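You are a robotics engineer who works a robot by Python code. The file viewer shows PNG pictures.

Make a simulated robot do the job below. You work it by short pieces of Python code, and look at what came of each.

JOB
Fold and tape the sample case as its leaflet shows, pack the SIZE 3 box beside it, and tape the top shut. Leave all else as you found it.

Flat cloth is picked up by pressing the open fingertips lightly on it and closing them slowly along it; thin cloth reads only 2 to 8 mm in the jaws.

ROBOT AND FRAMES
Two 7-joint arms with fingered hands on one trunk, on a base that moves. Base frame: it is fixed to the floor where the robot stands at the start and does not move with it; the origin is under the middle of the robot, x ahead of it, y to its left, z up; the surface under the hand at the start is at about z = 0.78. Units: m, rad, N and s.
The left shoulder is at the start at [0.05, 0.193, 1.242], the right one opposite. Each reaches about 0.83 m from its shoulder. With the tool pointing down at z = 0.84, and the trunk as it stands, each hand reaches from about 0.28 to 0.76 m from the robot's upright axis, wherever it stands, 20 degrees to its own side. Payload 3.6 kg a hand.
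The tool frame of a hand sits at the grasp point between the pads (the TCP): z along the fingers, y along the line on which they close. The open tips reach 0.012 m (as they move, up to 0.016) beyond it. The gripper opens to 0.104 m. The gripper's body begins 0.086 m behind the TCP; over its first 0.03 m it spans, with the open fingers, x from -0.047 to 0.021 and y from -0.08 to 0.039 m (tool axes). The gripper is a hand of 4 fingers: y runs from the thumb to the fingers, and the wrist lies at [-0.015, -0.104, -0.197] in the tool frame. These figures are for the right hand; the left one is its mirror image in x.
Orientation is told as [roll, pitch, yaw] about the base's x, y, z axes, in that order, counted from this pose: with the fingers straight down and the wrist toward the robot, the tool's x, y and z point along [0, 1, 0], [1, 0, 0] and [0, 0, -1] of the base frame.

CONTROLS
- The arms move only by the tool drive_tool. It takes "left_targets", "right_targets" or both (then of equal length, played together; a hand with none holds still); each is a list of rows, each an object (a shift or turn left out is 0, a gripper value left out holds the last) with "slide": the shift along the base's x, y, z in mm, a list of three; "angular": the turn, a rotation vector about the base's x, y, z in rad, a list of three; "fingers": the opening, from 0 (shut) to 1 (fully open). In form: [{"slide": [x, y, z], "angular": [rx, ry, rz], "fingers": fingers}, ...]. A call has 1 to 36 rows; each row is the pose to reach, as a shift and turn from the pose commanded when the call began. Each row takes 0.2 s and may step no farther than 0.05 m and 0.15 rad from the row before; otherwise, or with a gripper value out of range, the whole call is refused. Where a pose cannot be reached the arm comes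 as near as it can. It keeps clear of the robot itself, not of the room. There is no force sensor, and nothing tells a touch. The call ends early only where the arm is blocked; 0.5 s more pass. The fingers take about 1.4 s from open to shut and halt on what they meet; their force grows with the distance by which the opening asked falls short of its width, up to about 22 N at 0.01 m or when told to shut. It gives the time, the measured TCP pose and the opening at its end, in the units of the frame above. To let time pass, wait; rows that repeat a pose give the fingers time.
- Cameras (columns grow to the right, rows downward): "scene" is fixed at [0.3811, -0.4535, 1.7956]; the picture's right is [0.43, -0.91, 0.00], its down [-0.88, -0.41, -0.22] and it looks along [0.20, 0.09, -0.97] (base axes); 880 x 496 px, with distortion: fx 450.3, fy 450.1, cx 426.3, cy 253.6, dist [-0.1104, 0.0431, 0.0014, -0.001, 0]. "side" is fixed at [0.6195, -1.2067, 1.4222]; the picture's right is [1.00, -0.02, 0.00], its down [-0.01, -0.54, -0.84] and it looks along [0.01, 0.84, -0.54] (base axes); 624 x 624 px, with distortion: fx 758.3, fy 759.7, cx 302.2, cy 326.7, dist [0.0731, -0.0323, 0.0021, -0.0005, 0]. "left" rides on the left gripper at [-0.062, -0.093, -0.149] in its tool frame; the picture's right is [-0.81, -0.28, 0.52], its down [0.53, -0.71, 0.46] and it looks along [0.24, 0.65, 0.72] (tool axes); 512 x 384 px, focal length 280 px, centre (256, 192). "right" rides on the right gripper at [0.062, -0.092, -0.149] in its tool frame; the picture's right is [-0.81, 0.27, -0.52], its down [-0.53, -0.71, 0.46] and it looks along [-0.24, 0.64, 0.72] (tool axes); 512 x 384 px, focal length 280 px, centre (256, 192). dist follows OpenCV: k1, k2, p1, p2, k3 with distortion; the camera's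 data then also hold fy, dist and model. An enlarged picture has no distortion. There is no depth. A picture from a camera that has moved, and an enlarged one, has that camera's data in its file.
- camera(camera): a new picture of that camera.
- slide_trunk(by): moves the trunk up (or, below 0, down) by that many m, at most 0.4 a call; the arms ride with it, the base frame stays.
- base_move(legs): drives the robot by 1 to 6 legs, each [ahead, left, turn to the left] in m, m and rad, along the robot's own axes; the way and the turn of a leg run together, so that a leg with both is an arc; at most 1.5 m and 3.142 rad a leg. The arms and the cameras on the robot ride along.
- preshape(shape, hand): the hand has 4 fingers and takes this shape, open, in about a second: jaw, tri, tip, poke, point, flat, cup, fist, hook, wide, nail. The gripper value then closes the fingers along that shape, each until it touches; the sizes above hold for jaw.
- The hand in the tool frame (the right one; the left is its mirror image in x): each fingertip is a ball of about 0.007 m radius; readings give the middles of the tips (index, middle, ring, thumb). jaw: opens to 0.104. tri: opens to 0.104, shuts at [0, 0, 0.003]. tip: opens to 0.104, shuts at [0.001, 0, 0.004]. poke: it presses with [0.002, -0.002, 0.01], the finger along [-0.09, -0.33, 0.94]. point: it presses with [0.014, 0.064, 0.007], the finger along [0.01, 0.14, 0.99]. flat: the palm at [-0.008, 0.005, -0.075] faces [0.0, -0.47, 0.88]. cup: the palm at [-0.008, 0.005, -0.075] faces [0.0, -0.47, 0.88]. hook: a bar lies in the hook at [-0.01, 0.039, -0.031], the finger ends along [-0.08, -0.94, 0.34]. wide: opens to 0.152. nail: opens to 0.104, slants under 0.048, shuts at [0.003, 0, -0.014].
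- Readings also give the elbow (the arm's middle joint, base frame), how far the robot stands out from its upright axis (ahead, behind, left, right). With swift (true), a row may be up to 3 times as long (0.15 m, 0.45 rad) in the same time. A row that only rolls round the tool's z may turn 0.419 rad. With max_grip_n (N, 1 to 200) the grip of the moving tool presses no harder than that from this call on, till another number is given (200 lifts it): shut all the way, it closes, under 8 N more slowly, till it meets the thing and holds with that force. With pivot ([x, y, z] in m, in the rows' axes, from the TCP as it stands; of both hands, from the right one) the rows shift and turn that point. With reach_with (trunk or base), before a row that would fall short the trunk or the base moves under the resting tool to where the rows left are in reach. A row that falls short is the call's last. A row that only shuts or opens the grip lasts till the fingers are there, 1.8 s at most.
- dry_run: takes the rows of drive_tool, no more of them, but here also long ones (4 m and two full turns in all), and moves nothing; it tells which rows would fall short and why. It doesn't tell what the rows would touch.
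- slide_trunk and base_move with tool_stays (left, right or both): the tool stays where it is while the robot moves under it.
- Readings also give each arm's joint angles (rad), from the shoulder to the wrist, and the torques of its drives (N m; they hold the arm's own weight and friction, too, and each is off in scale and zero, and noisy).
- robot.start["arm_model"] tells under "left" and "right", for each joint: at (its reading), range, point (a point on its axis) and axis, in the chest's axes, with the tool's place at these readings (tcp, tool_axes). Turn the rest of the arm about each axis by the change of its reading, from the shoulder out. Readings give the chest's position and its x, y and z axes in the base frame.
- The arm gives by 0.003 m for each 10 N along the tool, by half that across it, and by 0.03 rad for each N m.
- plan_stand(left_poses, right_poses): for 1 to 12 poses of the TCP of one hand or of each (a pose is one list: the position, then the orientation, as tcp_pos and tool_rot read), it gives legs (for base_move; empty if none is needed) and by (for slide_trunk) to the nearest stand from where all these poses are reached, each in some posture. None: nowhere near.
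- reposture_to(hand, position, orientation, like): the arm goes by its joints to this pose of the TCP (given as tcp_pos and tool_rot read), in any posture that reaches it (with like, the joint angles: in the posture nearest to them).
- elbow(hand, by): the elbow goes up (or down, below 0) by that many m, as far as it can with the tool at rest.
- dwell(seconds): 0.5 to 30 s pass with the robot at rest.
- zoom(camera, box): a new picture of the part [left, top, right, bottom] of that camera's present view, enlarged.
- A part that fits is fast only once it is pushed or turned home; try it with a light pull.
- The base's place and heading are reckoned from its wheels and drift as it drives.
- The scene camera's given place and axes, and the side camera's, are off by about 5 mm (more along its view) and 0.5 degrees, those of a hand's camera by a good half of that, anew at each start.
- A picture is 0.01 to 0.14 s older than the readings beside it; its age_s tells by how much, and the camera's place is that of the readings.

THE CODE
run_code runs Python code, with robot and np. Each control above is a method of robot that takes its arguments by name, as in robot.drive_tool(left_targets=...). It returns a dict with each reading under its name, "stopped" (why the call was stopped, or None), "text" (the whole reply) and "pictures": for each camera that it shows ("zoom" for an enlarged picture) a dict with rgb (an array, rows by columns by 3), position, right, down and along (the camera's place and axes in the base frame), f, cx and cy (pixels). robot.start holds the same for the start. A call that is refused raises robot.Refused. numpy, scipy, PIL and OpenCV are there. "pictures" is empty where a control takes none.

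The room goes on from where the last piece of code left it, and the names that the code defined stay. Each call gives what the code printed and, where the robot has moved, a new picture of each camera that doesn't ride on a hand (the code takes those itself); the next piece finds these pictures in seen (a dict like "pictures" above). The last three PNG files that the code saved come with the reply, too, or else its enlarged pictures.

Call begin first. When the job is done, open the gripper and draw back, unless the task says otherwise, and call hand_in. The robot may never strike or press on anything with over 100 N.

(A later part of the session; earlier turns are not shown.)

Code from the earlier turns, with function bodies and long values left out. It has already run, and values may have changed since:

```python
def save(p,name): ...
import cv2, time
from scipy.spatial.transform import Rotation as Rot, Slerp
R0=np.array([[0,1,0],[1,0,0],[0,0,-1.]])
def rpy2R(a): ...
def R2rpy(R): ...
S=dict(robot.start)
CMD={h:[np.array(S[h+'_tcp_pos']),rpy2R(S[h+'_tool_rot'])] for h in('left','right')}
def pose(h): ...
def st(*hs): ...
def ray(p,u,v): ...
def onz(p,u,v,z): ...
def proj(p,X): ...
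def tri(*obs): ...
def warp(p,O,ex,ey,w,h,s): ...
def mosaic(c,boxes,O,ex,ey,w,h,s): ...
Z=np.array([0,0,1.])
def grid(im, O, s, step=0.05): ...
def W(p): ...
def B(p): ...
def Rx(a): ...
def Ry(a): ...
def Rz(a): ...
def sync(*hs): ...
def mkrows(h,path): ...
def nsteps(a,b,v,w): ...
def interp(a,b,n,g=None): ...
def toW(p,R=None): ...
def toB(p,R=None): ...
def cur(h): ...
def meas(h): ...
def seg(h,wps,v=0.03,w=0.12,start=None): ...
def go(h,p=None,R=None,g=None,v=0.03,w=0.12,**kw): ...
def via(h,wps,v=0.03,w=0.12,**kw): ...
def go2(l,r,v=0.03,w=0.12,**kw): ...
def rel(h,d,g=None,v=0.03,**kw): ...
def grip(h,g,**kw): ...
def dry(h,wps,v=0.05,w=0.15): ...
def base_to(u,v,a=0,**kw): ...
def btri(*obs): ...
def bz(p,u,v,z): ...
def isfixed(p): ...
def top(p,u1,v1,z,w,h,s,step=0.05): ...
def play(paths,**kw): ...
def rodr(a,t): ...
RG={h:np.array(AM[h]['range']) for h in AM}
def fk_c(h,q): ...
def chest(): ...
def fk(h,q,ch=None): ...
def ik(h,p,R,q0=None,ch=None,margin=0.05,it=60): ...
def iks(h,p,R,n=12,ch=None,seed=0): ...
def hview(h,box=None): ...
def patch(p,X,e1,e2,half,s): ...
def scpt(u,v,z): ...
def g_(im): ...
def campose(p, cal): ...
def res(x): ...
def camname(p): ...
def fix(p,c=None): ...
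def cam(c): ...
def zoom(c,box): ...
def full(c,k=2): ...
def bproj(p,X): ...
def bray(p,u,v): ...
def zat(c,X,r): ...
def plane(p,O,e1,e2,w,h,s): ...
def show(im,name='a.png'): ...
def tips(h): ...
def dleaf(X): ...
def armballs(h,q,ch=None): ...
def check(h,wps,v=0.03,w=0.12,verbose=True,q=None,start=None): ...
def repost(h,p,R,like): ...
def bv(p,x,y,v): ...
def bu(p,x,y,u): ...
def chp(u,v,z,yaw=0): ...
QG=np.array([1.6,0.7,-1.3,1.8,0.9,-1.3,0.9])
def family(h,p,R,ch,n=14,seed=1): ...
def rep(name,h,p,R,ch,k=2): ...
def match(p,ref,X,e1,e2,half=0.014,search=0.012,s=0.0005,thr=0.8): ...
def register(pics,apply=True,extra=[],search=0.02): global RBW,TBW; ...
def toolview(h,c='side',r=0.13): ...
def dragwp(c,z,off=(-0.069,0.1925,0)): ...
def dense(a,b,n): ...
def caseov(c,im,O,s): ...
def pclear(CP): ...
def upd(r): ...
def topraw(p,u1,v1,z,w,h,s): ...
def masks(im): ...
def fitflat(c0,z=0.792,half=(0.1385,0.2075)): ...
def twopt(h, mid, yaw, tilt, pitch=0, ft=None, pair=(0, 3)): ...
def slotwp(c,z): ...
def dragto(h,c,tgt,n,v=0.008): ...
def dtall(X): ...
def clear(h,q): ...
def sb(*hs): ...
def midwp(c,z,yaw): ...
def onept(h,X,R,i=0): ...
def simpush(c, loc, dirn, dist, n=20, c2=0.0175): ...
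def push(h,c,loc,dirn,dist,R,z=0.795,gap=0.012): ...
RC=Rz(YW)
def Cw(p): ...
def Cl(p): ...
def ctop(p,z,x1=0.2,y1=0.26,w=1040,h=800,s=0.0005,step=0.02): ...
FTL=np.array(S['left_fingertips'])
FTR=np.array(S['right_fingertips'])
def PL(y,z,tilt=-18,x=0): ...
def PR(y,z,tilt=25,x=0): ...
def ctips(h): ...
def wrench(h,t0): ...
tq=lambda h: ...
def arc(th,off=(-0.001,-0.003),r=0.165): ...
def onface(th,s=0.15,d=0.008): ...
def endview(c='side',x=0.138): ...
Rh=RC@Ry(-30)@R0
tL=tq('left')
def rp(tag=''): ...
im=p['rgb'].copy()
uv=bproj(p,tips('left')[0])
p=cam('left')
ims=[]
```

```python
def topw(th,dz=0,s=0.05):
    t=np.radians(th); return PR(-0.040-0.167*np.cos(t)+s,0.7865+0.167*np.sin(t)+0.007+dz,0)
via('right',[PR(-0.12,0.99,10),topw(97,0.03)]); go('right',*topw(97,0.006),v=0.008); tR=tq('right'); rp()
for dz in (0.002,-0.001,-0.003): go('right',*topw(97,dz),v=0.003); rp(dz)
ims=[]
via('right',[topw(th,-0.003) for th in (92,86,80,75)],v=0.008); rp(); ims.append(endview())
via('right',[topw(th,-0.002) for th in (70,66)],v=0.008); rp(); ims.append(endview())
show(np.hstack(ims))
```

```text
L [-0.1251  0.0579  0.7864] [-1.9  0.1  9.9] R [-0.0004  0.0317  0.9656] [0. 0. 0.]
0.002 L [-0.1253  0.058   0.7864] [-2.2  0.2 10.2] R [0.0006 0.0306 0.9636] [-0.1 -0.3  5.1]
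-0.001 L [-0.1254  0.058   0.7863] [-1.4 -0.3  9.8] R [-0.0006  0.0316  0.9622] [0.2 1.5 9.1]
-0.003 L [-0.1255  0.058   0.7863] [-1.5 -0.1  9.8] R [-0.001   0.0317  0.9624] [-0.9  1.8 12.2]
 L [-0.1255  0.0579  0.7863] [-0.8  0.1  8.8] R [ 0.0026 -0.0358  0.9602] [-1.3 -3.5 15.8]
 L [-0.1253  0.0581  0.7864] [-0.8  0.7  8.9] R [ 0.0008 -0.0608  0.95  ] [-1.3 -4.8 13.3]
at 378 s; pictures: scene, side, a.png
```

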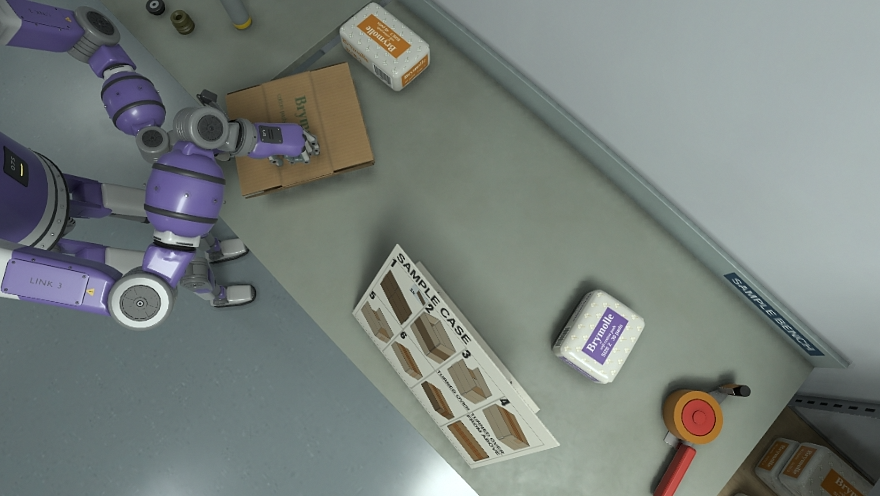

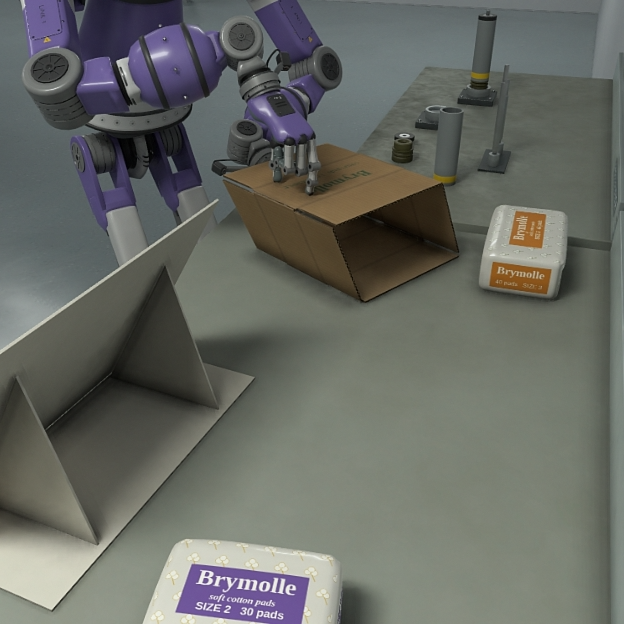

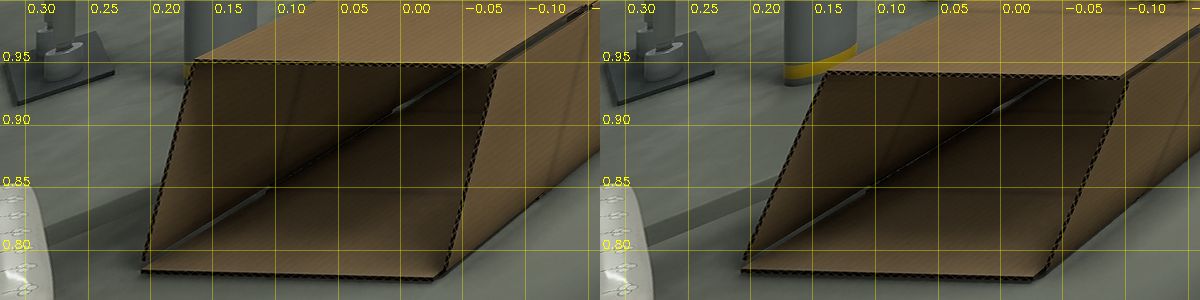

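```python
ims=[]
via('right',[topw(62,-0.001)],v=0.006); rp(); ims.append(endview())
via('right',[topw(th,0.001) for th in (68,75,82)]+[topw(87,0.004),topw(88,0.03)],v=0.008); rp(); ims.append(endview())
show(np.hstack(ims))
```

```text
L [-0.125   0.058   0.7865] [-2.   0.4  9.3] R [ 0.0008 -0.0686  0.9423] [-1.7 -1.1  4.9]
 L [-0.1249  0.0581  0.7864] [-1.2 -0.   9.6] R [-0.0007  0.0034  0.99  ] [-0.5 -0.2  0. ]
at 382 s; pictures: scene, side, a.png
```

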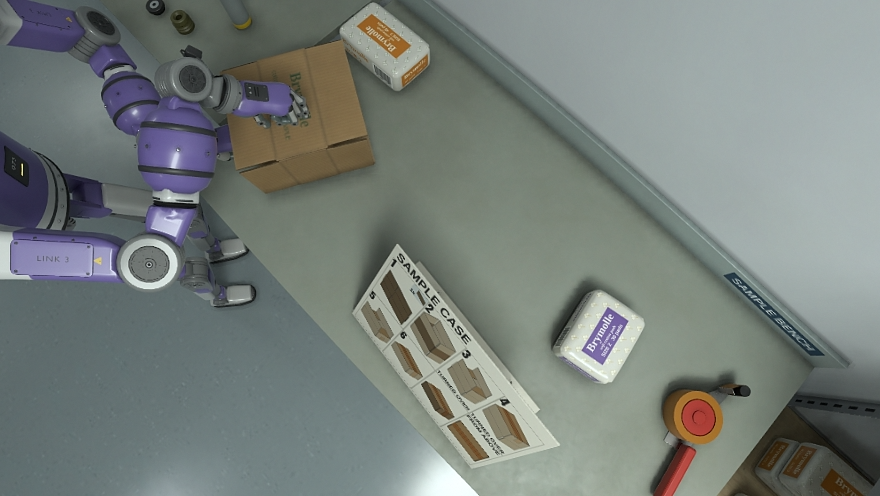

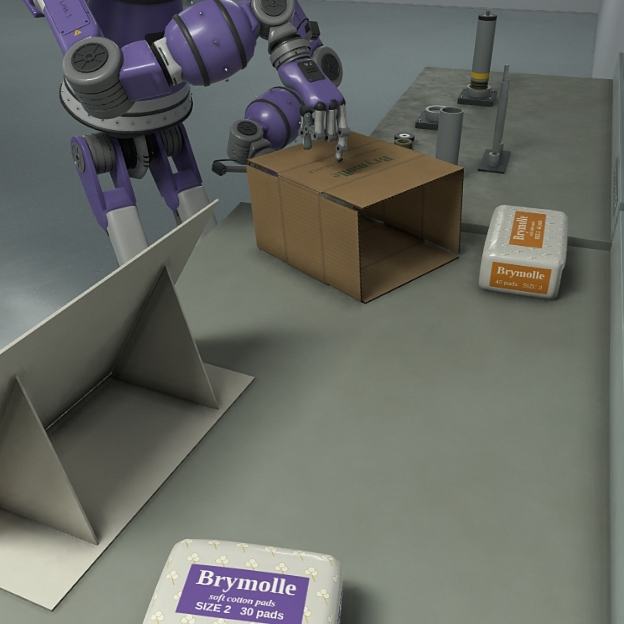

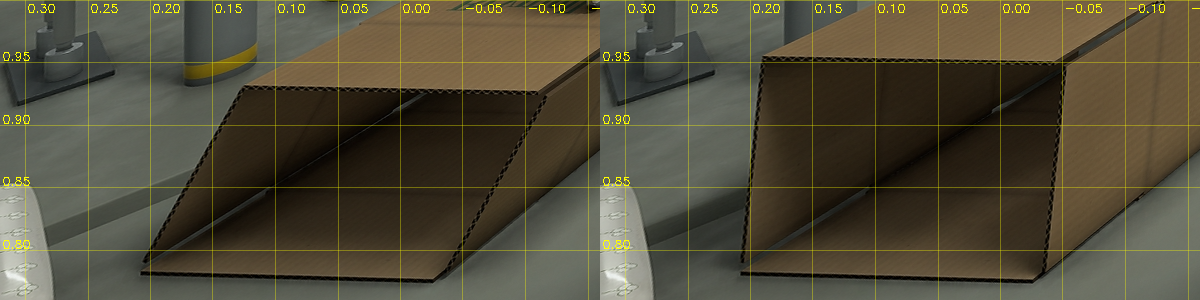

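```python
ims=[]
go('right',*topw(84.2,0.008),v=0.008); go('right',*topw(84.2,0.0),v=0.003); rp()
via('right',[topw(th,0.0) for th in (90,96,102,107)]+[topw(111,0.001)],v=0.008); rp(); ims.append(endview())
via('right',[topw(th,0.002) for th in (105,98)]+[topw(92,0.005),topw(90,0.03)],v=0.008); rp(); ims.append(endview())
show(np.hstack(ims))
```

```text
L [-0.1253  0.058   0.7863] [ 0.1 -0.3  8.8] R [ 0.001  -0.0074  0.9635] [-0.4 -0.7  8.3]
 L [-0.1253  0.058   0.7864] [-1.3  0.1  9.5] R [-0.0001  0.0694  0.9534] [-3.1  0.6  5.5]
 L [-0.1248  0.058   0.7864] [-0.7 -0.2  9.4] R [0.0004 0.0096 0.99  ] [-0.   0.1  0.1]
at 391 s; pictures: scene, side, a.png
```

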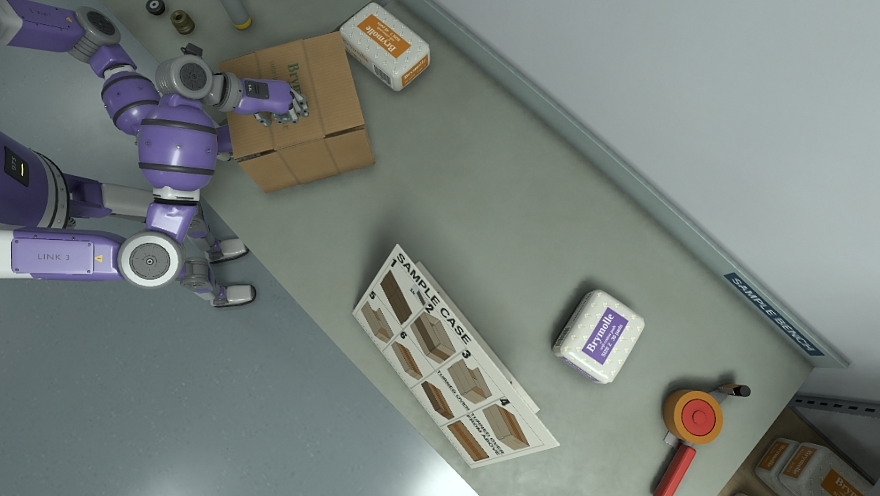

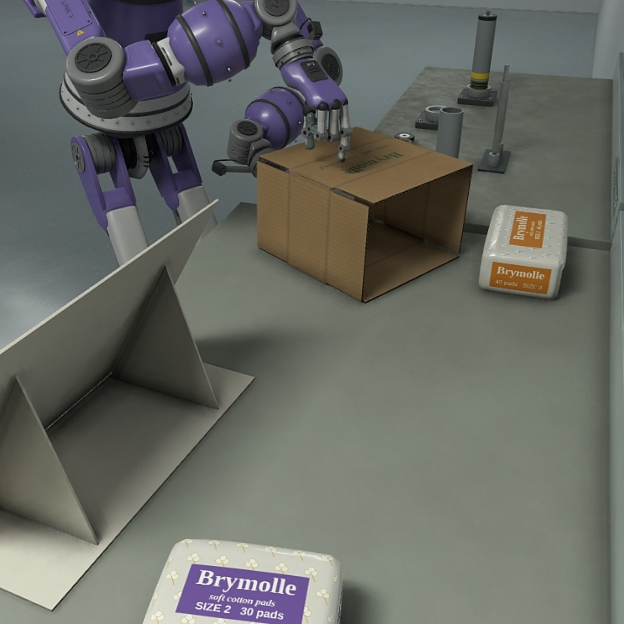

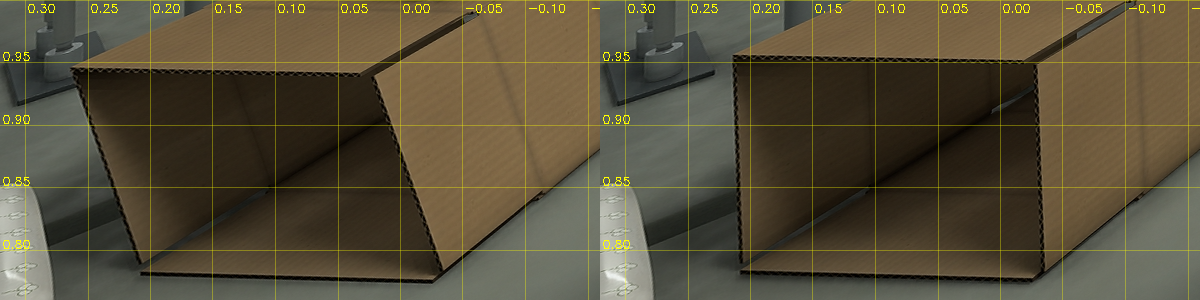

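```python
via('left',[onept('left',Cw([-0.126,0.058,0.805]),Rh),onept('left',Cw([-0.19,0.065,0.815]),Rh)],v=0.012)
via('right',[PR(-0.05,1.02,0),PR(-0.18,1.02,10)])
GO=np.array([0.817,-0.791]); GRl=np.array([0.930,-0.832]); gd=(GRl-GO)/np.linalg.norm(GRl-GO); GL=np.linalg.norm(GRl-GO)
def Rgun(beta,psi):
    # maps lying-gun directions to use directions; psi = heading of travel, beta = elevation of the roll seen from the roller
    t=Rz(psi)@[1,0,0]; n=np.cross(Z,t); e=np.cos(np.radians(beta))*t+np.sin(np.radians(beta))*Z
    e0=np.r_[-gd,0]; return np.stack([e,np.cross(n,e),n],1)@np.stack([e0,np.cross(Z,e0),Z],1).T
def usepose(Xr,beta,psi,gam,gp):
    Rg=Rgun(beta,psi); return Xr+Rg@gp,Rg@Rz(gam)@R0
def margin(h,q): return float(min((q-RG[h][:,0]).min(),(RG[h][:,1]-q).min()))
def follow(h,poses,ch,n=8,seed=0):
    rg=np.random.default_rng(seed); best=None
    for i in range(n):
        q=QG+rg.normal(0,1,7)*[0.5,0.3,0.7,0.2,1.2,0.6,1.2]*(i>0); q=np.clip(q,RG[h][:,0]+.1,RG[h][:,1]-.1); m=9;cl=9;qs=[]
        for p,R in poses:
            q,e=ik(h,p,R,q,ch,it=40)
            if e>1e-3: m=-1;break
            b=armballs(h,q,ch); cl=min(cl,(np.minimum(dleaf(b[:,:3]),dtall(b[:,:3]))-b[:,3]).min()); m=min(m,margin(h,q)); qs.append(q)
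        if m>0 and (best is None or m>best[0]): best=(round(m,2),round(float(cl),3),qs[0].round(2),qs[-1].round(2))
    return best
gp_roll=np.r_[GO-GRl,0.008]; gp_handle=np.array([0.722-0.930,0.002,-0.01])
ch=chp(0.172,0.509,1.25,-32); t0_=time.time()
for h,gam,gp,nm in (('right',70,gp_roll,'roll'),('right',140,gp_roll,'roll'),('right',99,gp_handle,'hand'),('left',-110,gp_roll,'roll'),('left',-40,gp_roll,'roll'),('left',-81,gp_handle,'hand'),('left',140,gp_roll,'roll')):
    for rel_ in ((110,135,160,180) if h=='right' else (0,25,50,75)):
        psi=-32+rel_; t=Rz(psi)@[1,0,0]; cb=np.array([0.636,0.222,0.9725])
        P=[usepose(cb+t*s+Z*dz,b,psi,gam,gp) for s,dz,b in ((-0.14,-0.05,105),(-0.14,0.012,100),(0,0.012,85),(0.14,0.012,70),(0.14,-0.07,70),(0.14,-0.07,95))]
        print(h,gam,nm,rel_,follow(h,P,ch,n=5))
print(time.time()-t0_)
```

```text
right 70 roll 110 (0.05, 0.111, array([ 0.7 ,  0.48, -0.67,  1.97, -0.63, -1.18,  2.93]), array([ 0.76, -0.16, -1.2 ,  1.56, -1.19, -1.59,  2.95]))
right 70 roll 135 (0.26, 0.115, array([ 0.77,  0.42, -0.45,  1.7 , -0.08, -0.57,  2.4 ]), array([ 0.25, -0.  , -0.81,  2.05, -1.1 , -0.76,  2.54]))
right 70 roll 160 (0.12, 0.125, array([ 1.17,  0.51, -0.84,  1.24,  1.44, -0.22,  1.21]), array([ 0.19,  0.3 , -0.52,  2.24,  0.04, -0.42,  1.77]))
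right 70 roll 180 (0.19, 0.088, array([ 1.46,  0.25, -1.03,  0.57,  2.53, -0.69,  0.13]), array([ 0.7 ,  0.94, -0.95,  2.12,  2.11,  0.06,  0.33]))
right 140 roll 110 (0.12, 0.127, array([ 0.66,  0.55, -0.72,  1.63, -1.73, -0.87,  2.89]), array([ 0.65,  0.  , -1.1 ,  1.44, -1.95, -1.13,  2.41]))
right 140 roll 135 (0.5, 0.108, array([ 0.86,  0.42, -0.59,  1.19,  0.53,  0.63,  0.8 ]), array([ 0.3 ,  0.1 , -0.65,  1.75,  0.35,  0.53,  0.16]))
right 140 roll 160 None
right 140 roll 180 None
right 99 hand 110 None
right 99 hand 135 (0.32, 0.175, array([ 0.78,  0.33, -0.46,  1.83, -0.44, -0.52,  2.21]), array([ 0.35, -0.06, -0.99,  2.04, -1.44, -0.77,  2.32]))
right 99 hand 160 (0.06, 0.177, array([ 1.09,  0.49, -0.72,  1.5 ,  0.81, -0.08,  1.38]), array([ 0.1 ,  0.16, -0.58,  2.37,  0.1 , -0.25,  1.13]))
right 99 hand 180 None
left -110 roll 0 None
left -110 roll 25 (0.1, 0.142, array([ 0.13,  0.3 , -0.67,  2.23, -1.  , -0.27,  2.39]), array([ 0.9 ,  0.47, -0.66,  1.4 ,  0.18,  0.02,  1.99]))
left -110 roll 50 (0.29, 0.159, array([ 0.63,  0.13, -1.27,  1.9 , -1.34, -1.24,  2.68]), array([ 0.61,  0.36, -0.49,  1.74, -0.83, -0.5 ,  2.71]))
left -110 roll 75 (0.05, 0.17, array([ 1.01, -0.27, -1.47,  1.27, -1.11, -1.83,  2.86]), array([ 0.63,  0.36, -0.76,  1.86, -1.09, -1.21,  2.86]))
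left -40 roll 0 None
left -40 roll 25 None
left -40 roll 50 (0.05, 0.181, array([ 0.51, -0.07, -0.97,  2.18, -0.53, -1.45,  2.95]), array([ 0.71, -0.  , -0.01,  1.86,  0.33, -1.27,  2.29]))
left -40 roll 75 (0.05, 0.22, array([ 2.07, -0.35, -2.09,  1.62,  0.81, -1.64, -1.57]), array([ 2.07,  0.66, -2.22,  2.11,  0.28, -1.25, -1.66]))
left -81 hand 0 None
left -81 hand 25 None
left -81 hand 50 (0.28, 0.152, array([ 0.96,  0.09, -1.18,  2.16, -0.67, -1.61,  2.72]), array([ 0.91,  0.42, -0.41,  1.78,  0.09, -0.87,  2.42]))
left -81 hand 75 (0.05, 0.165, array([ 1.14, -0.22, -1.23,  1.63, -0.82, -1.91,  2.93]), array([ 0.78,  0.39, -0.5 ,  2.07, -0.43, -1.36,  2.76]))
left 140 roll 0 None
left 140 roll 25 None
left 140 roll 50 (0.53, 0.1, array([ 0.41,  0.17, -0.61,  1.82, -0.7 ,  0.54,  0.31]), array([ 0.89,  0.32, -0.31,  0.97, -0.41,  1.15,  0.55]))
left 140 roll 75 (0.34, 0.101, array([ 1.29,  0.22, -1.78,  1.63, -1.4 , -1.17,  1.46]), array([ 1.32,  0.84, -1.75,  1.58, -1.74, -1.22,  2.3 ]))
8.424148559570312
at 395 s; pictures: scene, side
```

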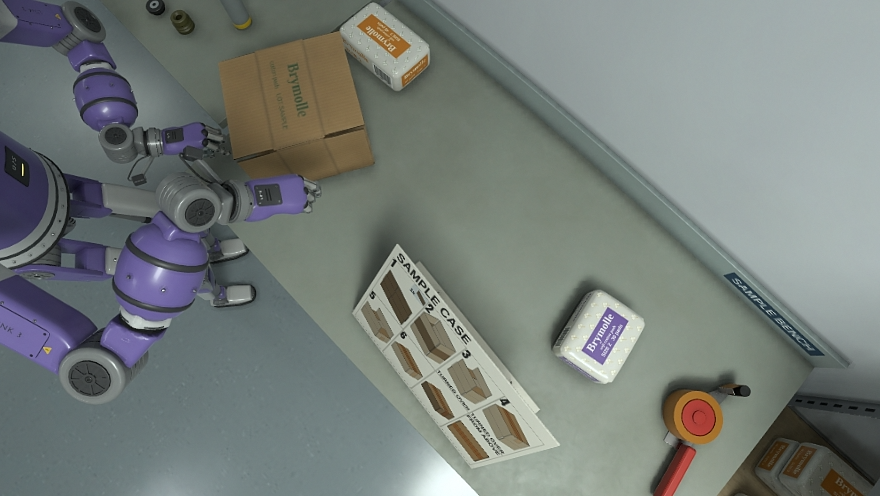

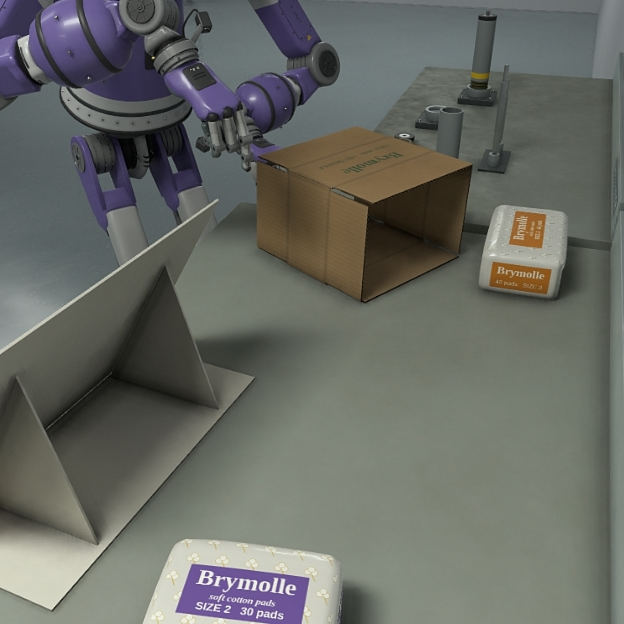

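```python
show(ctop(zat('scene',Cw([0,0.08,0.9]),0.22),0.9545,0.18,0.26,720,720))
def sqz(c,Rb,half,pitch,tilt=35,off=(0,0,0)):
    # c: box centre (bench), Rb: frame with y across the two gripped walls
    out=[]
    for h,s,ft in (('left',1,FTL),('right',-1,FTR)):
        p,R=twopt(h,[0,s*half,0],0,-s*tilt,pitch,ft=ft); out.append((c+Rb@(p+off),Rb@R))
    return out
ch=chest()
for p0 in (-60,-50,-40):
  for tilt in (30,40):
    key=[(Cw([0,0.085,0.866]),0),(Cw([-0.01,0.03,0.90]),10),(Cw([-0.02,0,0.96]),45),(Cw([-0.02,0,0.95]),80),(Cw([-0.02,0,0.92]),90)]
    P=[sqz(c_,RC@Ry(a),0.13,p0,tilt) for c_,a in key]
    print(p0,tilt,follow('left',[x[0] for x in P],ch,3),follow('right',[x[1] for x in P],ch,3))
```

```text
-60 30 (0.49, 0.081, array([ 0.36,  0.19,  0.21,  1.32, -0.87,  0.76,  1.31]), array([ 1.62,  0.82, -1.53,  1.47,  1.61, -0.97,  0.88])) (0.35, 0.139, array([ 0.34, -0.05, -0.06,  1.41, -0.83,  0.5 ,  1.04]), array([ 1.54,  0.77, -1.39,  1.44,  1.54, -1.05,  0.88]))
-60 40 (0.57, 0.048, array([ 0.45,  0.44, -0.12,  1.14, -0.39,  0.84,  1.16]), array([ 1.75,  0.87, -1.79,  1.47,  1.9 , -0.72,  0.81])) (0.58, 0.132, array([ 0.46,  0.23, -0.38,  1.29, -0.24,  0.55,  0.84]), array([ 1.52,  0.83, -1.43,  1.45,  1.69, -0.9 ,  0.86]))
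-50 30 (0.54, 0.08, array([ 0.34,  0.57, -0.23,  1.47, -0.22,  0.36,  1.09]), array([ 1.42,  0.67, -1.13,  1.27,  1.51, -1.33,  0.81])) (0.54, 0.127, array([ 0.36,  0.14, -0.28,  1.55, -0.87,  0.16,  1.33]), array([ 1.58,  0.67, -1.41,  1.24,  1.68, -1.21,  0.8 ]))
-50 40 (0.61, 0.049, array([ 0.43,  0.6 , -0.29,  1.3 , -0.25,  0.59,  1.25]), array([ 1.7 ,  0.78, -1.69,  1.3 ,  1.99, -0.95,  0.77])) (0.62, 0.121, array([ 0.46,  0.31, -0.45,  1.44, -0.24,  0.29,  1.  ]), array([ 1.57,  0.74, -1.46,  1.27,  1.82, -1.06,  0.81]))
-40 30 (0.64, 0.077, array([ 0.37,  0.69, -0.32,  1.57, -0.55,  0.15,  1.59]), array([ 1.67,  0.59, -1.56,  1.02,  1.9 , -1.31,  0.72])) (0.65, 0.099, array([ 0.58,  0.5 , -0.76,  1.65, -0.89, -0.28,  1.84]), array([ 1.67,  0.54, -1.55,  0.98,  1.88, -1.33,  0.71]))
-40 40 (0.68, 0.047, array([ 0.49,  0.78, -0.5 ,  1.41, -0.04,  0.38,  1.3 ]), array([ 1.69,  0.68, -1.67,  1.09,  2.08, -1.15,  0.74])) (0.7, 0.097, array([ 0.52,  0.43, -0.58,  1.55, -0.18,  0.05,  1.16]), array([ 1.6 ,  0.63, -1.47,  1.06,  1.93, -1.24,  0.77]))
at 395 s; pictures: a.png
```

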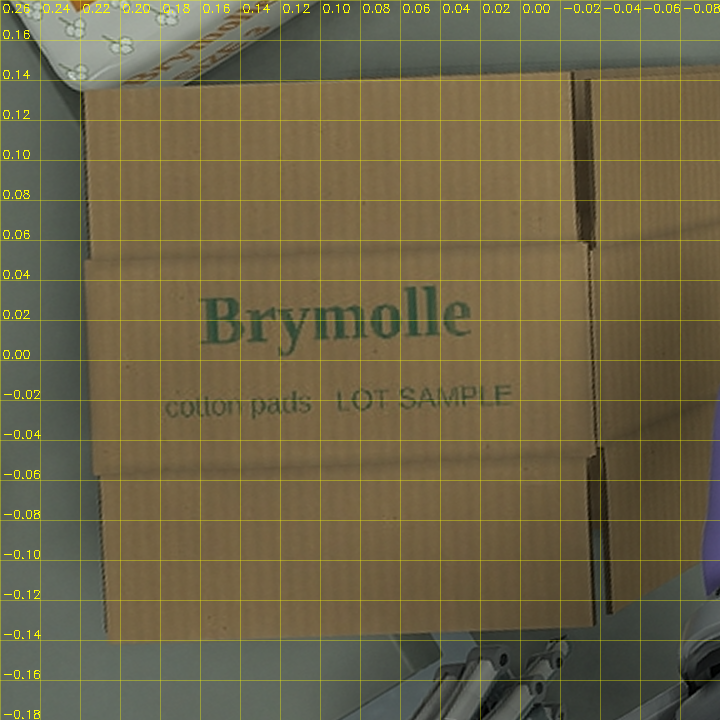

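```python
via('left',[onept('left',Cw([-0.19,0.22,0.84]),RC@Ry(-15)@R0),onept('left',Cw([-0.14,0.28,0.90]),RC@Ry(-25)@Rx(-20)@R0)])
upd(robot.preshape(shape='tip',hand='left')); grip('left',0.6); FTL=np.array(S['left_fingertips']); FTR=np.array(S['right_fingertips'])
cb=Cw([0.001,0.087,0.8675]); Rb=RC@Rz(2)
L,R=sqz(cb,Rb,0.165,-50)
assert check('left',[L]) and check('right',[R]); go2(L,R); sb()
go2(*sqz(cb,Rb,0.142,-50),v=0.01); tL,tR=tq('left'),tq('right')
def rp(tag=''): print(tag,'L',ctips('left')[[0,3]].ravel(),wrench('left',tL),'R',ctips('right')[[0,3]].ravel(),wrench('right',tR))
rp()
for hf in (0.136,0.132,0.128): go2(*sqz(cb,Rb,hf,-50),v=0.003); rp(hf)
show(cam('left'),'a.png'); show(cam('right'),'b.png'); sb()
```

```text
left worst (0.03, 'j7 row 4') fails [(2, 0.015), (3, 0.037), (4, 0.058)] leaf 0.071 q_end [ 0.86  1.11 -1.33  1.62 -1.54 -0.73  2.97] elbow [0.53 0.83 1.11]
Traceback (most recent call last):
  File "code71", line 6, in <module>
    assert check('left',[L]) and check('right',[R]); go2(L,R); sb()
           ^^^^^^^^^^^^^^^^^^^^^^^^^^^^^^^^^^^^^^^^
AssertionError
at 400 s; pictures: scene, side
```

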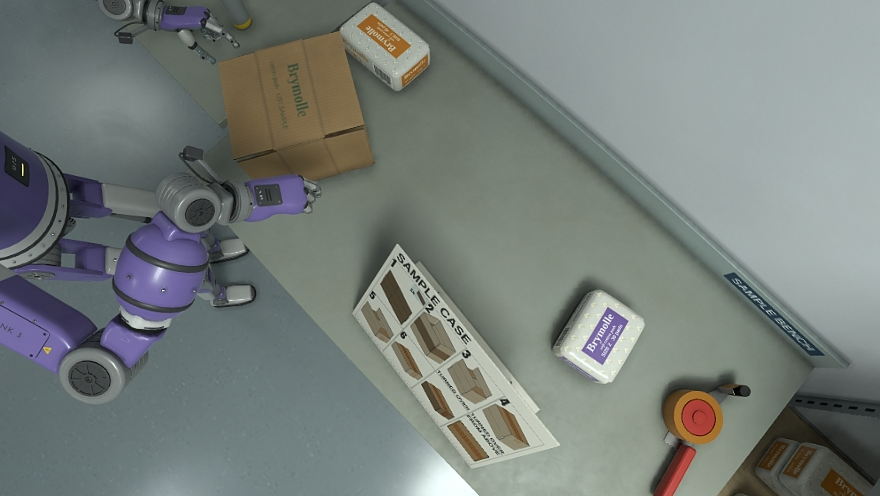

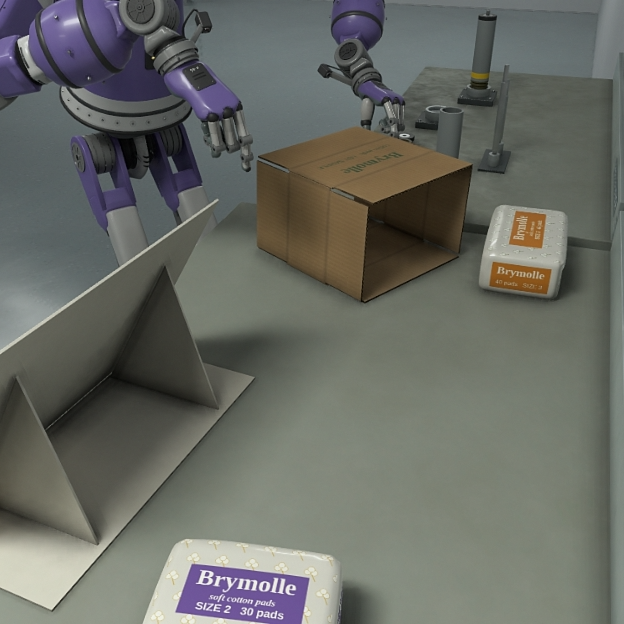

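```python
def trace(h,wps,q=None,v=0.03,w=0.12,show_=True):
    q=np.array(S[h+'_joint angles'] if q is None else q); a=cur(h); out=[]
    for wp in wps:
        n=nsteps(a,wp,v,w); e_=0; st_=0
        for p,R,_ in interp(a,wp,n):
            q1,e=ik(h,p,R,q,margin=0.03); e_=max(e_,e); st_=max(st_,np.abs(q1-q).max()); q=q1
        a=wp
        if show_: print('  ',h[0],q.round(2),'err',round(e_,3),'step',round(st_,2),'clear',clear(h,q))
    return q
sb()
cE=Cw([-0.03,0.0,0.919])
def turnkeys(c0,R0_,c1,R1_,zmid):
    ks=[]
    for a,f,z in ((0,0,c0[2]),(0,0.15,c0[2]+0.015),(10,0.5,c0[2]+0.04),(25,0.8,zmid-0.02),(45,1,zmid),(65,1,zmid),(80,1,(zmid+c1[2])/2+0.008),(90,1,c1[2]+0.015),(90,1,c1[2])):
        c_=c0+(c1-c0)*f; c_[2]=z; Ryaw=Rot.from_rotvec(Rot.from_matrix(R1_@R0_.T).as_rotvec()*f).as_matrix()@R0_; ks.append((c_,Ryaw@Ry(a)))
    return ks
ks=turnkeys(cb,Rb,cE,RC,0.96)
for p0,tilt in ((-30,30),):
    P=[sqz(cb,Rb,0.165,-10,tilt),sqz(cb,Rb,0.165,p0,tilt)]+[sqz(c_,R_,0.128,p0,tilt) for c_,R_ in ks]
    print(p0); trace('left',[x[0] for x in P]); trace('right',[x[1] for x in P])
```

```text
left p [0.6656 0.5384 0.9016] err mm [0.7 0.4 0.3] rot err [0.1 0.2 0.2] open 0.0649 q [0.56, 1.559, -1.093, 2.15, -0.967, -0.504, 2.576] el [0.501 0.9   1.216]
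right p [0.5418 0.0671 1.0239] err mm [-0.3 -1.1  0.4] rot err [-0.3 -0.   0.2] open 0.0625 q [1.253, 0.82, -0.782, 1.902, 0.836, -1.367, 0.852] el [0.155 0.039 1.118]
t 400.4 base [0.172 0.509] -32.5 chest [0.197 0.494 1.252] bow 20.3 trunk [-0.471, 0.065]
clearance L,R 0.092 0.127
-30
   l [ 1.45  1.16 -1.71  1.62  0.28 -0.08  1.72] err 0.0 step 0.32 clear 0.063
   l [ 0.49  0.96 -0.56  1.62 -0.27  0.02  1.64] err 0.0 step 0.46 clear 0.049
   l [ 0.52  0.92 -0.62  1.67 -0.28 -0.08  1.63] err 0.0 step 0.05 clear 0.081
   l [ 0.54  0.95 -0.65  1.75 -0.26 -0.15  1.64] err 0.0 step 0.07 clear 0.097
   l [ 0.93  1.09 -1.08  1.89  0.09 -0.36  1.61] err 0.0 step 0.22 clear 0.127
   l [ 1.38  1.1  -1.4   1.94  0.72 -0.56  1.34] err 0.0 step 0.22 clear 0.166
   l [ 1.62  0.98 -1.48  1.79  1.33 -0.84  1.08] err 0.0 step 0.23 clear 0.199
   l [ 1.68  0.82 -1.48  1.47  1.69 -1.13  0.9 ] err 0.0 step 0.14 clear 0.206
   l [ 1.67  0.65 -1.49  1.13  1.86 -1.36  0.78] err 0.0 step 0.12 clear 0.204
   l [ 1.66  0.49 -1.5   0.81  1.93 -1.53  0.68] err 0.0 step 0.18 clear 0.205
   l [ 1.63  0.47 -1.5   0.77  1.93 -1.51  0.65] err 0.0 step 0.04 clear 0.199
   r [ 0.86  0.64 -0.82  1.68  0.58 -0.65  0.9 ] err 0.0 step 0.11 clear 0.192
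   r [ 0.61  0.56 -0.65  1.69  0.16 -0.31  0.93] err 0.0 step 0.14 clear 0.201
   r [ 0.6   0.45 -0.64  1.69  0.08 -0.36  0.91] err 0.0 step 0.05 clear 0.235
   r [ 0.59  0.5  -0.63  1.76  0.11 -0.4   0.92] err 0.0 step 0.07 clear 0.226
   r [ 0.69  0.67 -0.68  1.89  0.35 -0.62  0.97] err 0.0 step 0.13 clear 0.202
   r [ 0.88  0.79 -0.71  1.93  0.73 -0.9   0.96] err 0.0 step 0.13 clear 0.182
   r [ 1.1   0.77 -0.74  1.77  1.1  -1.23  0.91] err 0.0 step 0.14 clear 0.161
   r [ 1.28  0.63 -0.79  1.45  1.29 -1.51  0.87] err 0.0 step 0.12 clear 0.147
   r [ 1.38  0.49 -0.84  1.1   1.37 -1.67  0.79] err 0.0 step 0.13 clear 0.119
   r [ 1.46  0.36 -0.89  0.76  1.39 -1.76  0.68] err 0.0 step 0.19 clear 0.083
   r [ 1.45  0.34 -0.89  0.71  1.38 -1.73  0.65] err 0.0 step 0.05 clear 0.077
at 400 s; pictures: none, as the robot has not moved
```

```python
upd(robot.elbow(hand='left',by=-0.14)); sb('left')
p0,tilt=-32,28
L,R=sqz(cb,Rb,0.155,p0,tilt); trace('left',[L]); print(robot.dry_run(left_targets=mkrows('left',seg('left',[L])))['text'])
```

```text
left p [0.6651 0.5381 0.9021] err mm [0.2 0.1 0.8] rot err [-0.   0.   0.1] open 0.0647 q [-0.384, 1.155, 0.11, 2.154, -0.171, -0.232, 1.52] el [0.418 0.922 1.132]
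t 403.0 base [0.172 0.509] -32.5 chest [0.196 0.494 1.251] bow 20.4 trunk [-0.471, 0.065]
clearance L,R 0.094 0.127
   l [ 0.45  0.92 -0.51  1.65 -0.16 -0.03  1.45] err 0.0 step 0.23 clear 0.064
every row is in reach
left fingertips at the last pose, as now bent (base frame): [[0.879, 0.122, 0.887], [0.866, 0.187, 0.899], [0.878, 0.2, 0.897], [0.837, 0.173, 0.847]]
at 403 s; pictures: scene, side
```

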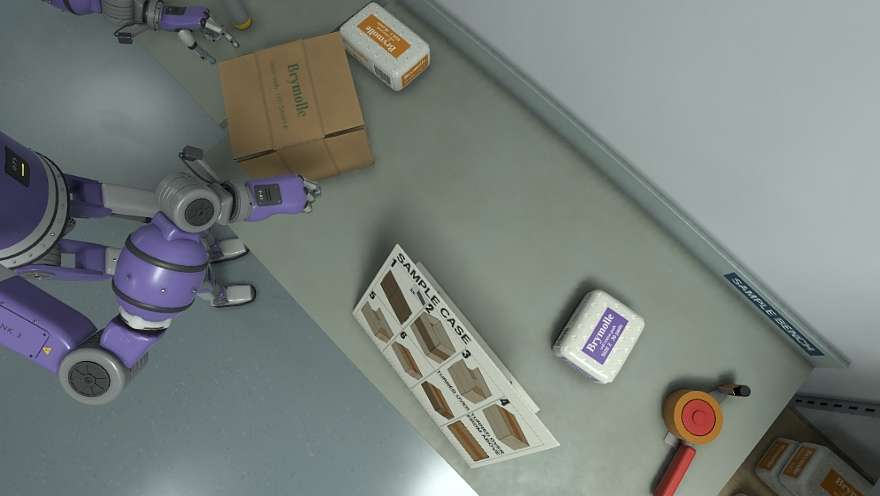

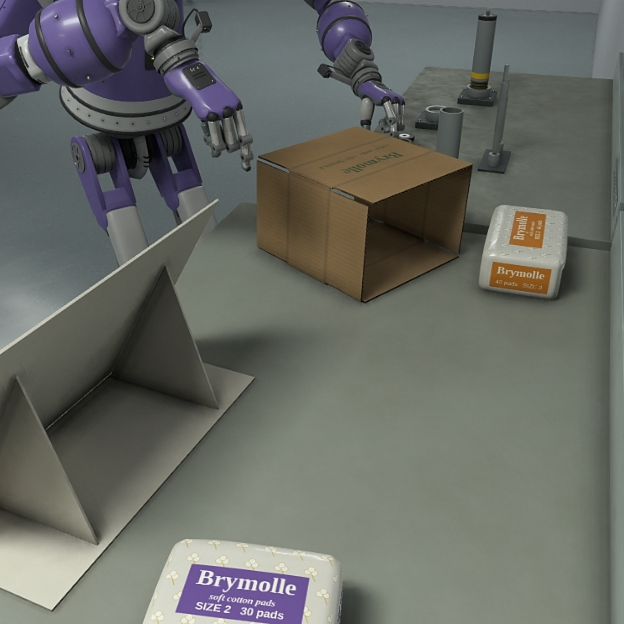

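```python
go2(L,sqz(cb,Rb,0.17,p0,tilt)[1]); sb()
go2(*sqz(cb,Rb,0.143,p0,tilt),v=0.01); tL,tR=tq('left'),tq('right')
def rp(tag=''): print(tag,'L',ctips('left')[[0,3]].ravel(),wrench('left',tL),'R',ctips('right')[[0,3]].ravel(),wrench('right',tR))
rp()
for hf in (0.136,0.132,0.128): go2(*sqz(cb,Rb,hf,p0,tilt),v=0.003); rp(hf)
show(cam('left'),'a.png'); show(cam('right'),'b.png'); sb()
```

```text
left p [0.7596 0.4324 0.8699] err mm [-0.1 -0.1 -0.5] rot err [ 0.2 -0.  -0.2] open 0.0647 q [0.454, 0.918, -0.515, 1.656, -0.119, -0.037, 1.405] el [0.485 0.825 1.048]
right p [0.5963 0.1477 0.8698] err mm [-0.4  0.2 -0.9] rot err [-0.2 -0.1  0.1] open 0.0625 q [0.595, 0.564, -0.654, 1.7, -0.003, -0.302, 1.04] el [0.101 0.147 0.984]
t 404.9 base [0.172 0.509] -32.5 chest [0.196 0.494 1.251] bow 20.4 trunk [-0.471, 0.065]
clearance L,R 0.064 0.2
 L [ 0.0282  0.2313  0.8856 -0.0372  0.2291  0.8448] [0. 0. 0.] R [ 0.0383 -0.0552  0.8881 -0.0275 -0.0575  0.8469] [0. 0. 0.]
0.136 L [ 0.0292  0.2238  0.8886 -0.0362  0.2219  0.8478] [-0.1  0.1  0.3] R [ 0.0377 -0.0488  0.8873 -0.0278 -0.0518  0.8458] [-0.8 -1.3  0.3]
0.132 L [ 0.0287  0.2223  0.8875 -0.0317  0.2207  0.8496] [-0.2  4.9  0.7] R [ 0.037  -0.0472  0.8866 -0.0279 -0.0504  0.8444] [-1.3 -5.3  0.7]
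0.128 L [ 0.0299  0.2205  0.8868 -0.0308  0.2206  0.8476] [ 2.6 10.5 -0.9] R [ 0.0363 -0.0464  0.8878 -0.028  -0.0498  0.8464] [  0.3 -11.3   0.6]
left p [0.7491 0.4115 0.8702] err mm [ 2.8  2.4 -0.2] rot err [ 0.4 -0.3  0.6] open 0.057 q [0.461, 0.871, -0.524, 1.693, -0.131, -0.112, 1.381] el [0.48  0.817 1.035]
right p [0.6132 0.1798 0.8703] err mm [-4.3 -4.1 -0.4] rot err [-0.5  0.2 -0.4] open 0.0638 q [0.586, 0.454, -0.649, 1.705, -0.07, -0.374, 1.007] el [0.117 0.174 0.968]
t 408.9 base [0.172 0.509] -32.5 chest [0.196 0.494 1.251] bow 20.4 trunk [-0.471, 0.065]
clearance L,R 0.087 0.234
at 409 s; pictures: scene, side, a.png, b.png
```

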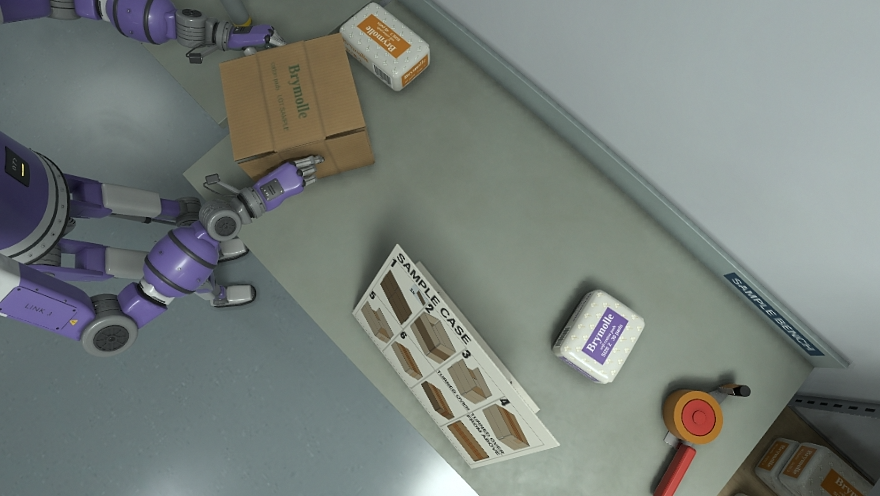

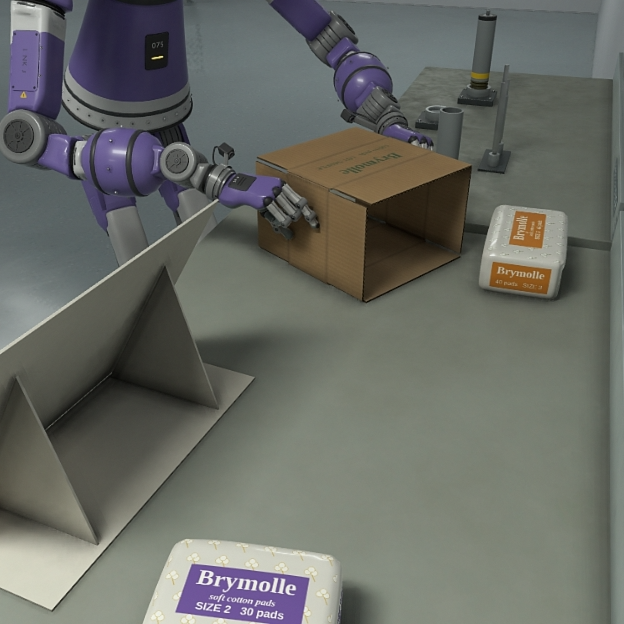

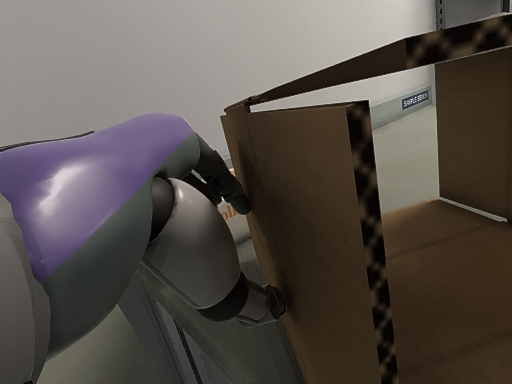

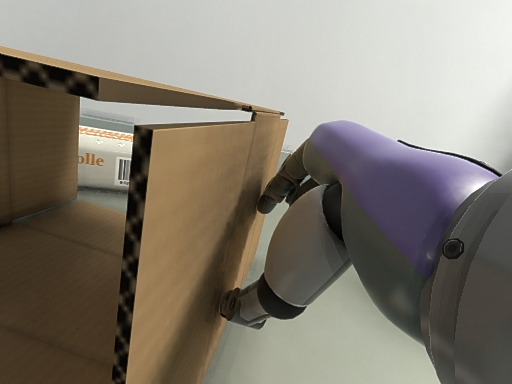

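```python
def path2(keys,v=0.02,w=0.08,**kw):
    # keys: list of (leftpose,rightpose); dense joint interpolation
    a={h:CMD[h] for h in CMD}; P={'left':[],'right':[]}
    for k in keys:
        T={'left':toW(*k[0][:2]),'right':toW(*k[1][:2])}; n=max(nsteps(a[h],T[h],v,w) for h in T)
        for h in T: P[h]+=interp(a[h],T[h],n); a[h]=T[h]
    return play(P,**kw)
def densify(ks,n=4):
    out=[]
    for a,b in zip(ks[:-1],ks[1:]):
        m=max(1,int(np.ceil(Rot.from_matrix(b[1]@a[1].T).magnitude()/0.075))); out+=[(p,R) for p,R,_ in interp(a,b,m)]
    return out
HF=0.1295
path2([sqz(c_,R_,HF,p0,tilt) for c_,R_ in densify(ks[:3])],v=0.015); rp(); sb()
path2([sqz(c_,R_,HF,p0,tilt) for c_,R_ in densify(ks[2:5])],v=0.015); rp(); sb()
```

```text
L [ 0.0168  0.1795  0.9188 -0.0506  0.1812  0.8906] [ 0.4  8.7 -3.2] R [ 0.023  -0.0891  0.9239 -0.0481 -0.0902  0.8948] [ 1.  -6.3 -1.9]
left p [0.7158 0.3841 0.9091] err mm [ 2.4  3.9 -1.5] rot err [ 0.4 -0.2  0.8] open 0.0567 q [0.723, 1.028, -0.817, 1.908, 0.171, -0.414, 1.374] el [0.525 0.816 1.085]
right p [0.5769 0.1507 0.9123] err mm [-2.4 -3.9  1.4] rot err [-0.5  0.  -0.3] open 0.064 q [0.702, 0.702, -0.723, 1.908, 0.23, -0.618, 1.066] el [0.098 0.107 1.015]
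t 410.4 base [0.172 0.509] -32.5 chest [0.196 0.493 1.252] bow 20.2 trunk [-0.471, 0.065]
clearance L,R 0.129 0.201
 L [ 0.0069  0.134   0.9494 -0.0658  0.1375  0.9654] [-1.4  7.  -5.3] R [ 0.0083 -0.1335  0.9512 -0.0683 -0.134   0.9691] [ 1.2 -3.6 -5.9]
left p [0.6833 0.3529 0.9613] err mm [ 2.4  3.7 -1.7] rot err [ 0.5 -0.4  0.2] open 0.0577 q [1.358, 0.949, -1.133, 1.819, 1.183, -1.005, 1.031] el [0.592 0.754 1.147]
right p [0.5404 0.1226 0.9636] err mm [-2.6 -3.4  0.4] rot err [-0.7  0.3 -0.1] open 0.065 q [1.143, 0.812, -0.812, 1.805, 1.073, -1.19, 0.939] el [0.147 0.047 1.095]
t 412.7 base [0.172 0.509] -32.5 chest [0.197 0.495 1.253] bow 20.3 trunk [-0.471, 0.065]
clearance L,R 0.186 0.16
at 413 s; pictures: scene, side
```

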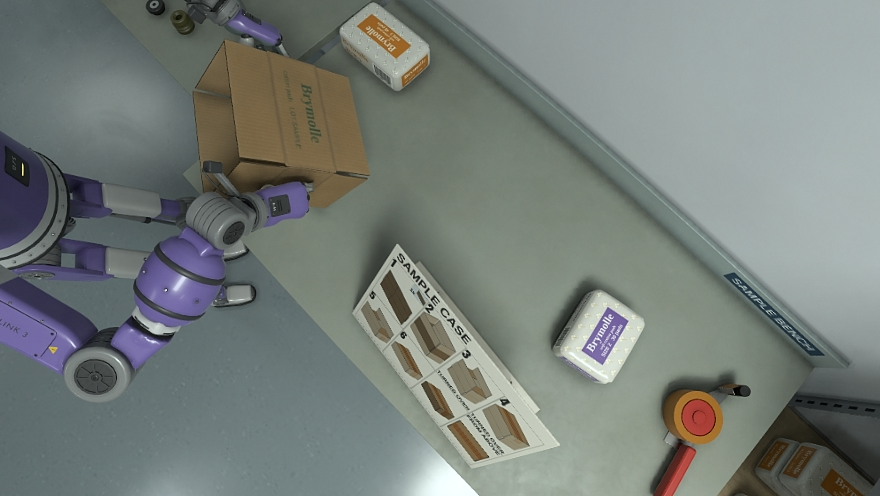

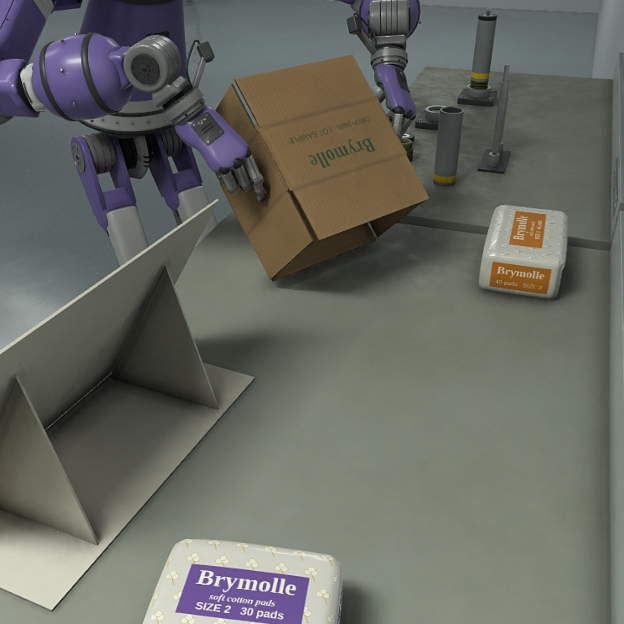

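```python
path2([sqz(c_,R_,HF,p0,tilt) for c_,R_ in densify(ks[4:7])],v=0.015); rp(); sb()
path2([sqz(c_,R_,HF,p0,tilt) for c_,R_ in densify(ks[6:8])],v=0.015); rp(); sb()
```

```text
L [-0.0057  0.1352  0.9185 -0.0563  0.1366  0.9729] [ -0.7   7.  -11.3] R [-0.0037 -0.1333  0.9178 -0.0551 -0.1333  0.9747] [  0.3  -5.5 -10.3]
left p [0.6832 0.352  0.9482] err mm [ 1.   3.6 -1.1] rot err [ 0.5 -0.1  0. ] open 0.0584 q [1.51, 0.625, -1.159, 1.161, 1.593, -1.506, 0.798] el [0.612 0.647 1.148]
right p [0.5428 0.1216 0.9485] err mm [-1.6 -3.5 -0.9] rot err [-0.3  0.1  0.1] open 0.0633 q [1.395, 0.515, -0.888, 1.133, 1.377, -1.646, 0.782] el [0.249 0.072 1.12 ]
t 415.0 base [0.172 0.509] -32.5 chest [0.197 0.495 1.253] bow 20.3 trunk [-0.471, 0.065]
clearance L,R 0.19 0.124
 L [-0.0098  0.1355  0.9002 -0.049   0.1375  0.9629] [ -2.4   5.9 -12.7] R [-0.0104 -0.1338  0.8994 -0.0513 -0.1334  0.9643] [ -0.1  -5.4 -10.8]
left p [0.6855 0.3512 0.9339] err mm [ 3.1  3.  -1.4] rot err [ 0.5 -0.3  0.2] open 0.0585 q [1.538, 0.482, -1.18, 0.855, 1.635, -1.635, 0.702] el [0.609 0.603 1.145]
right p [0.5417 0.122  0.9336] err mm [-2.9 -3.  -1.7] rot err [-0.5  0.1 -0.1] open 0.0617 q [1.461, 0.389, -0.922, 0.824, 1.398, -1.74, 0.688] el [0.29  0.09  1.125]
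t 416.0 base [0.172 0.509] -32.5 chest [0.198 0.494 1.253] bow 20.3 trunk [-0.471, 0.065]
clearance L,R 0.198 0.09
at 416 s; pictures: scene, side
```

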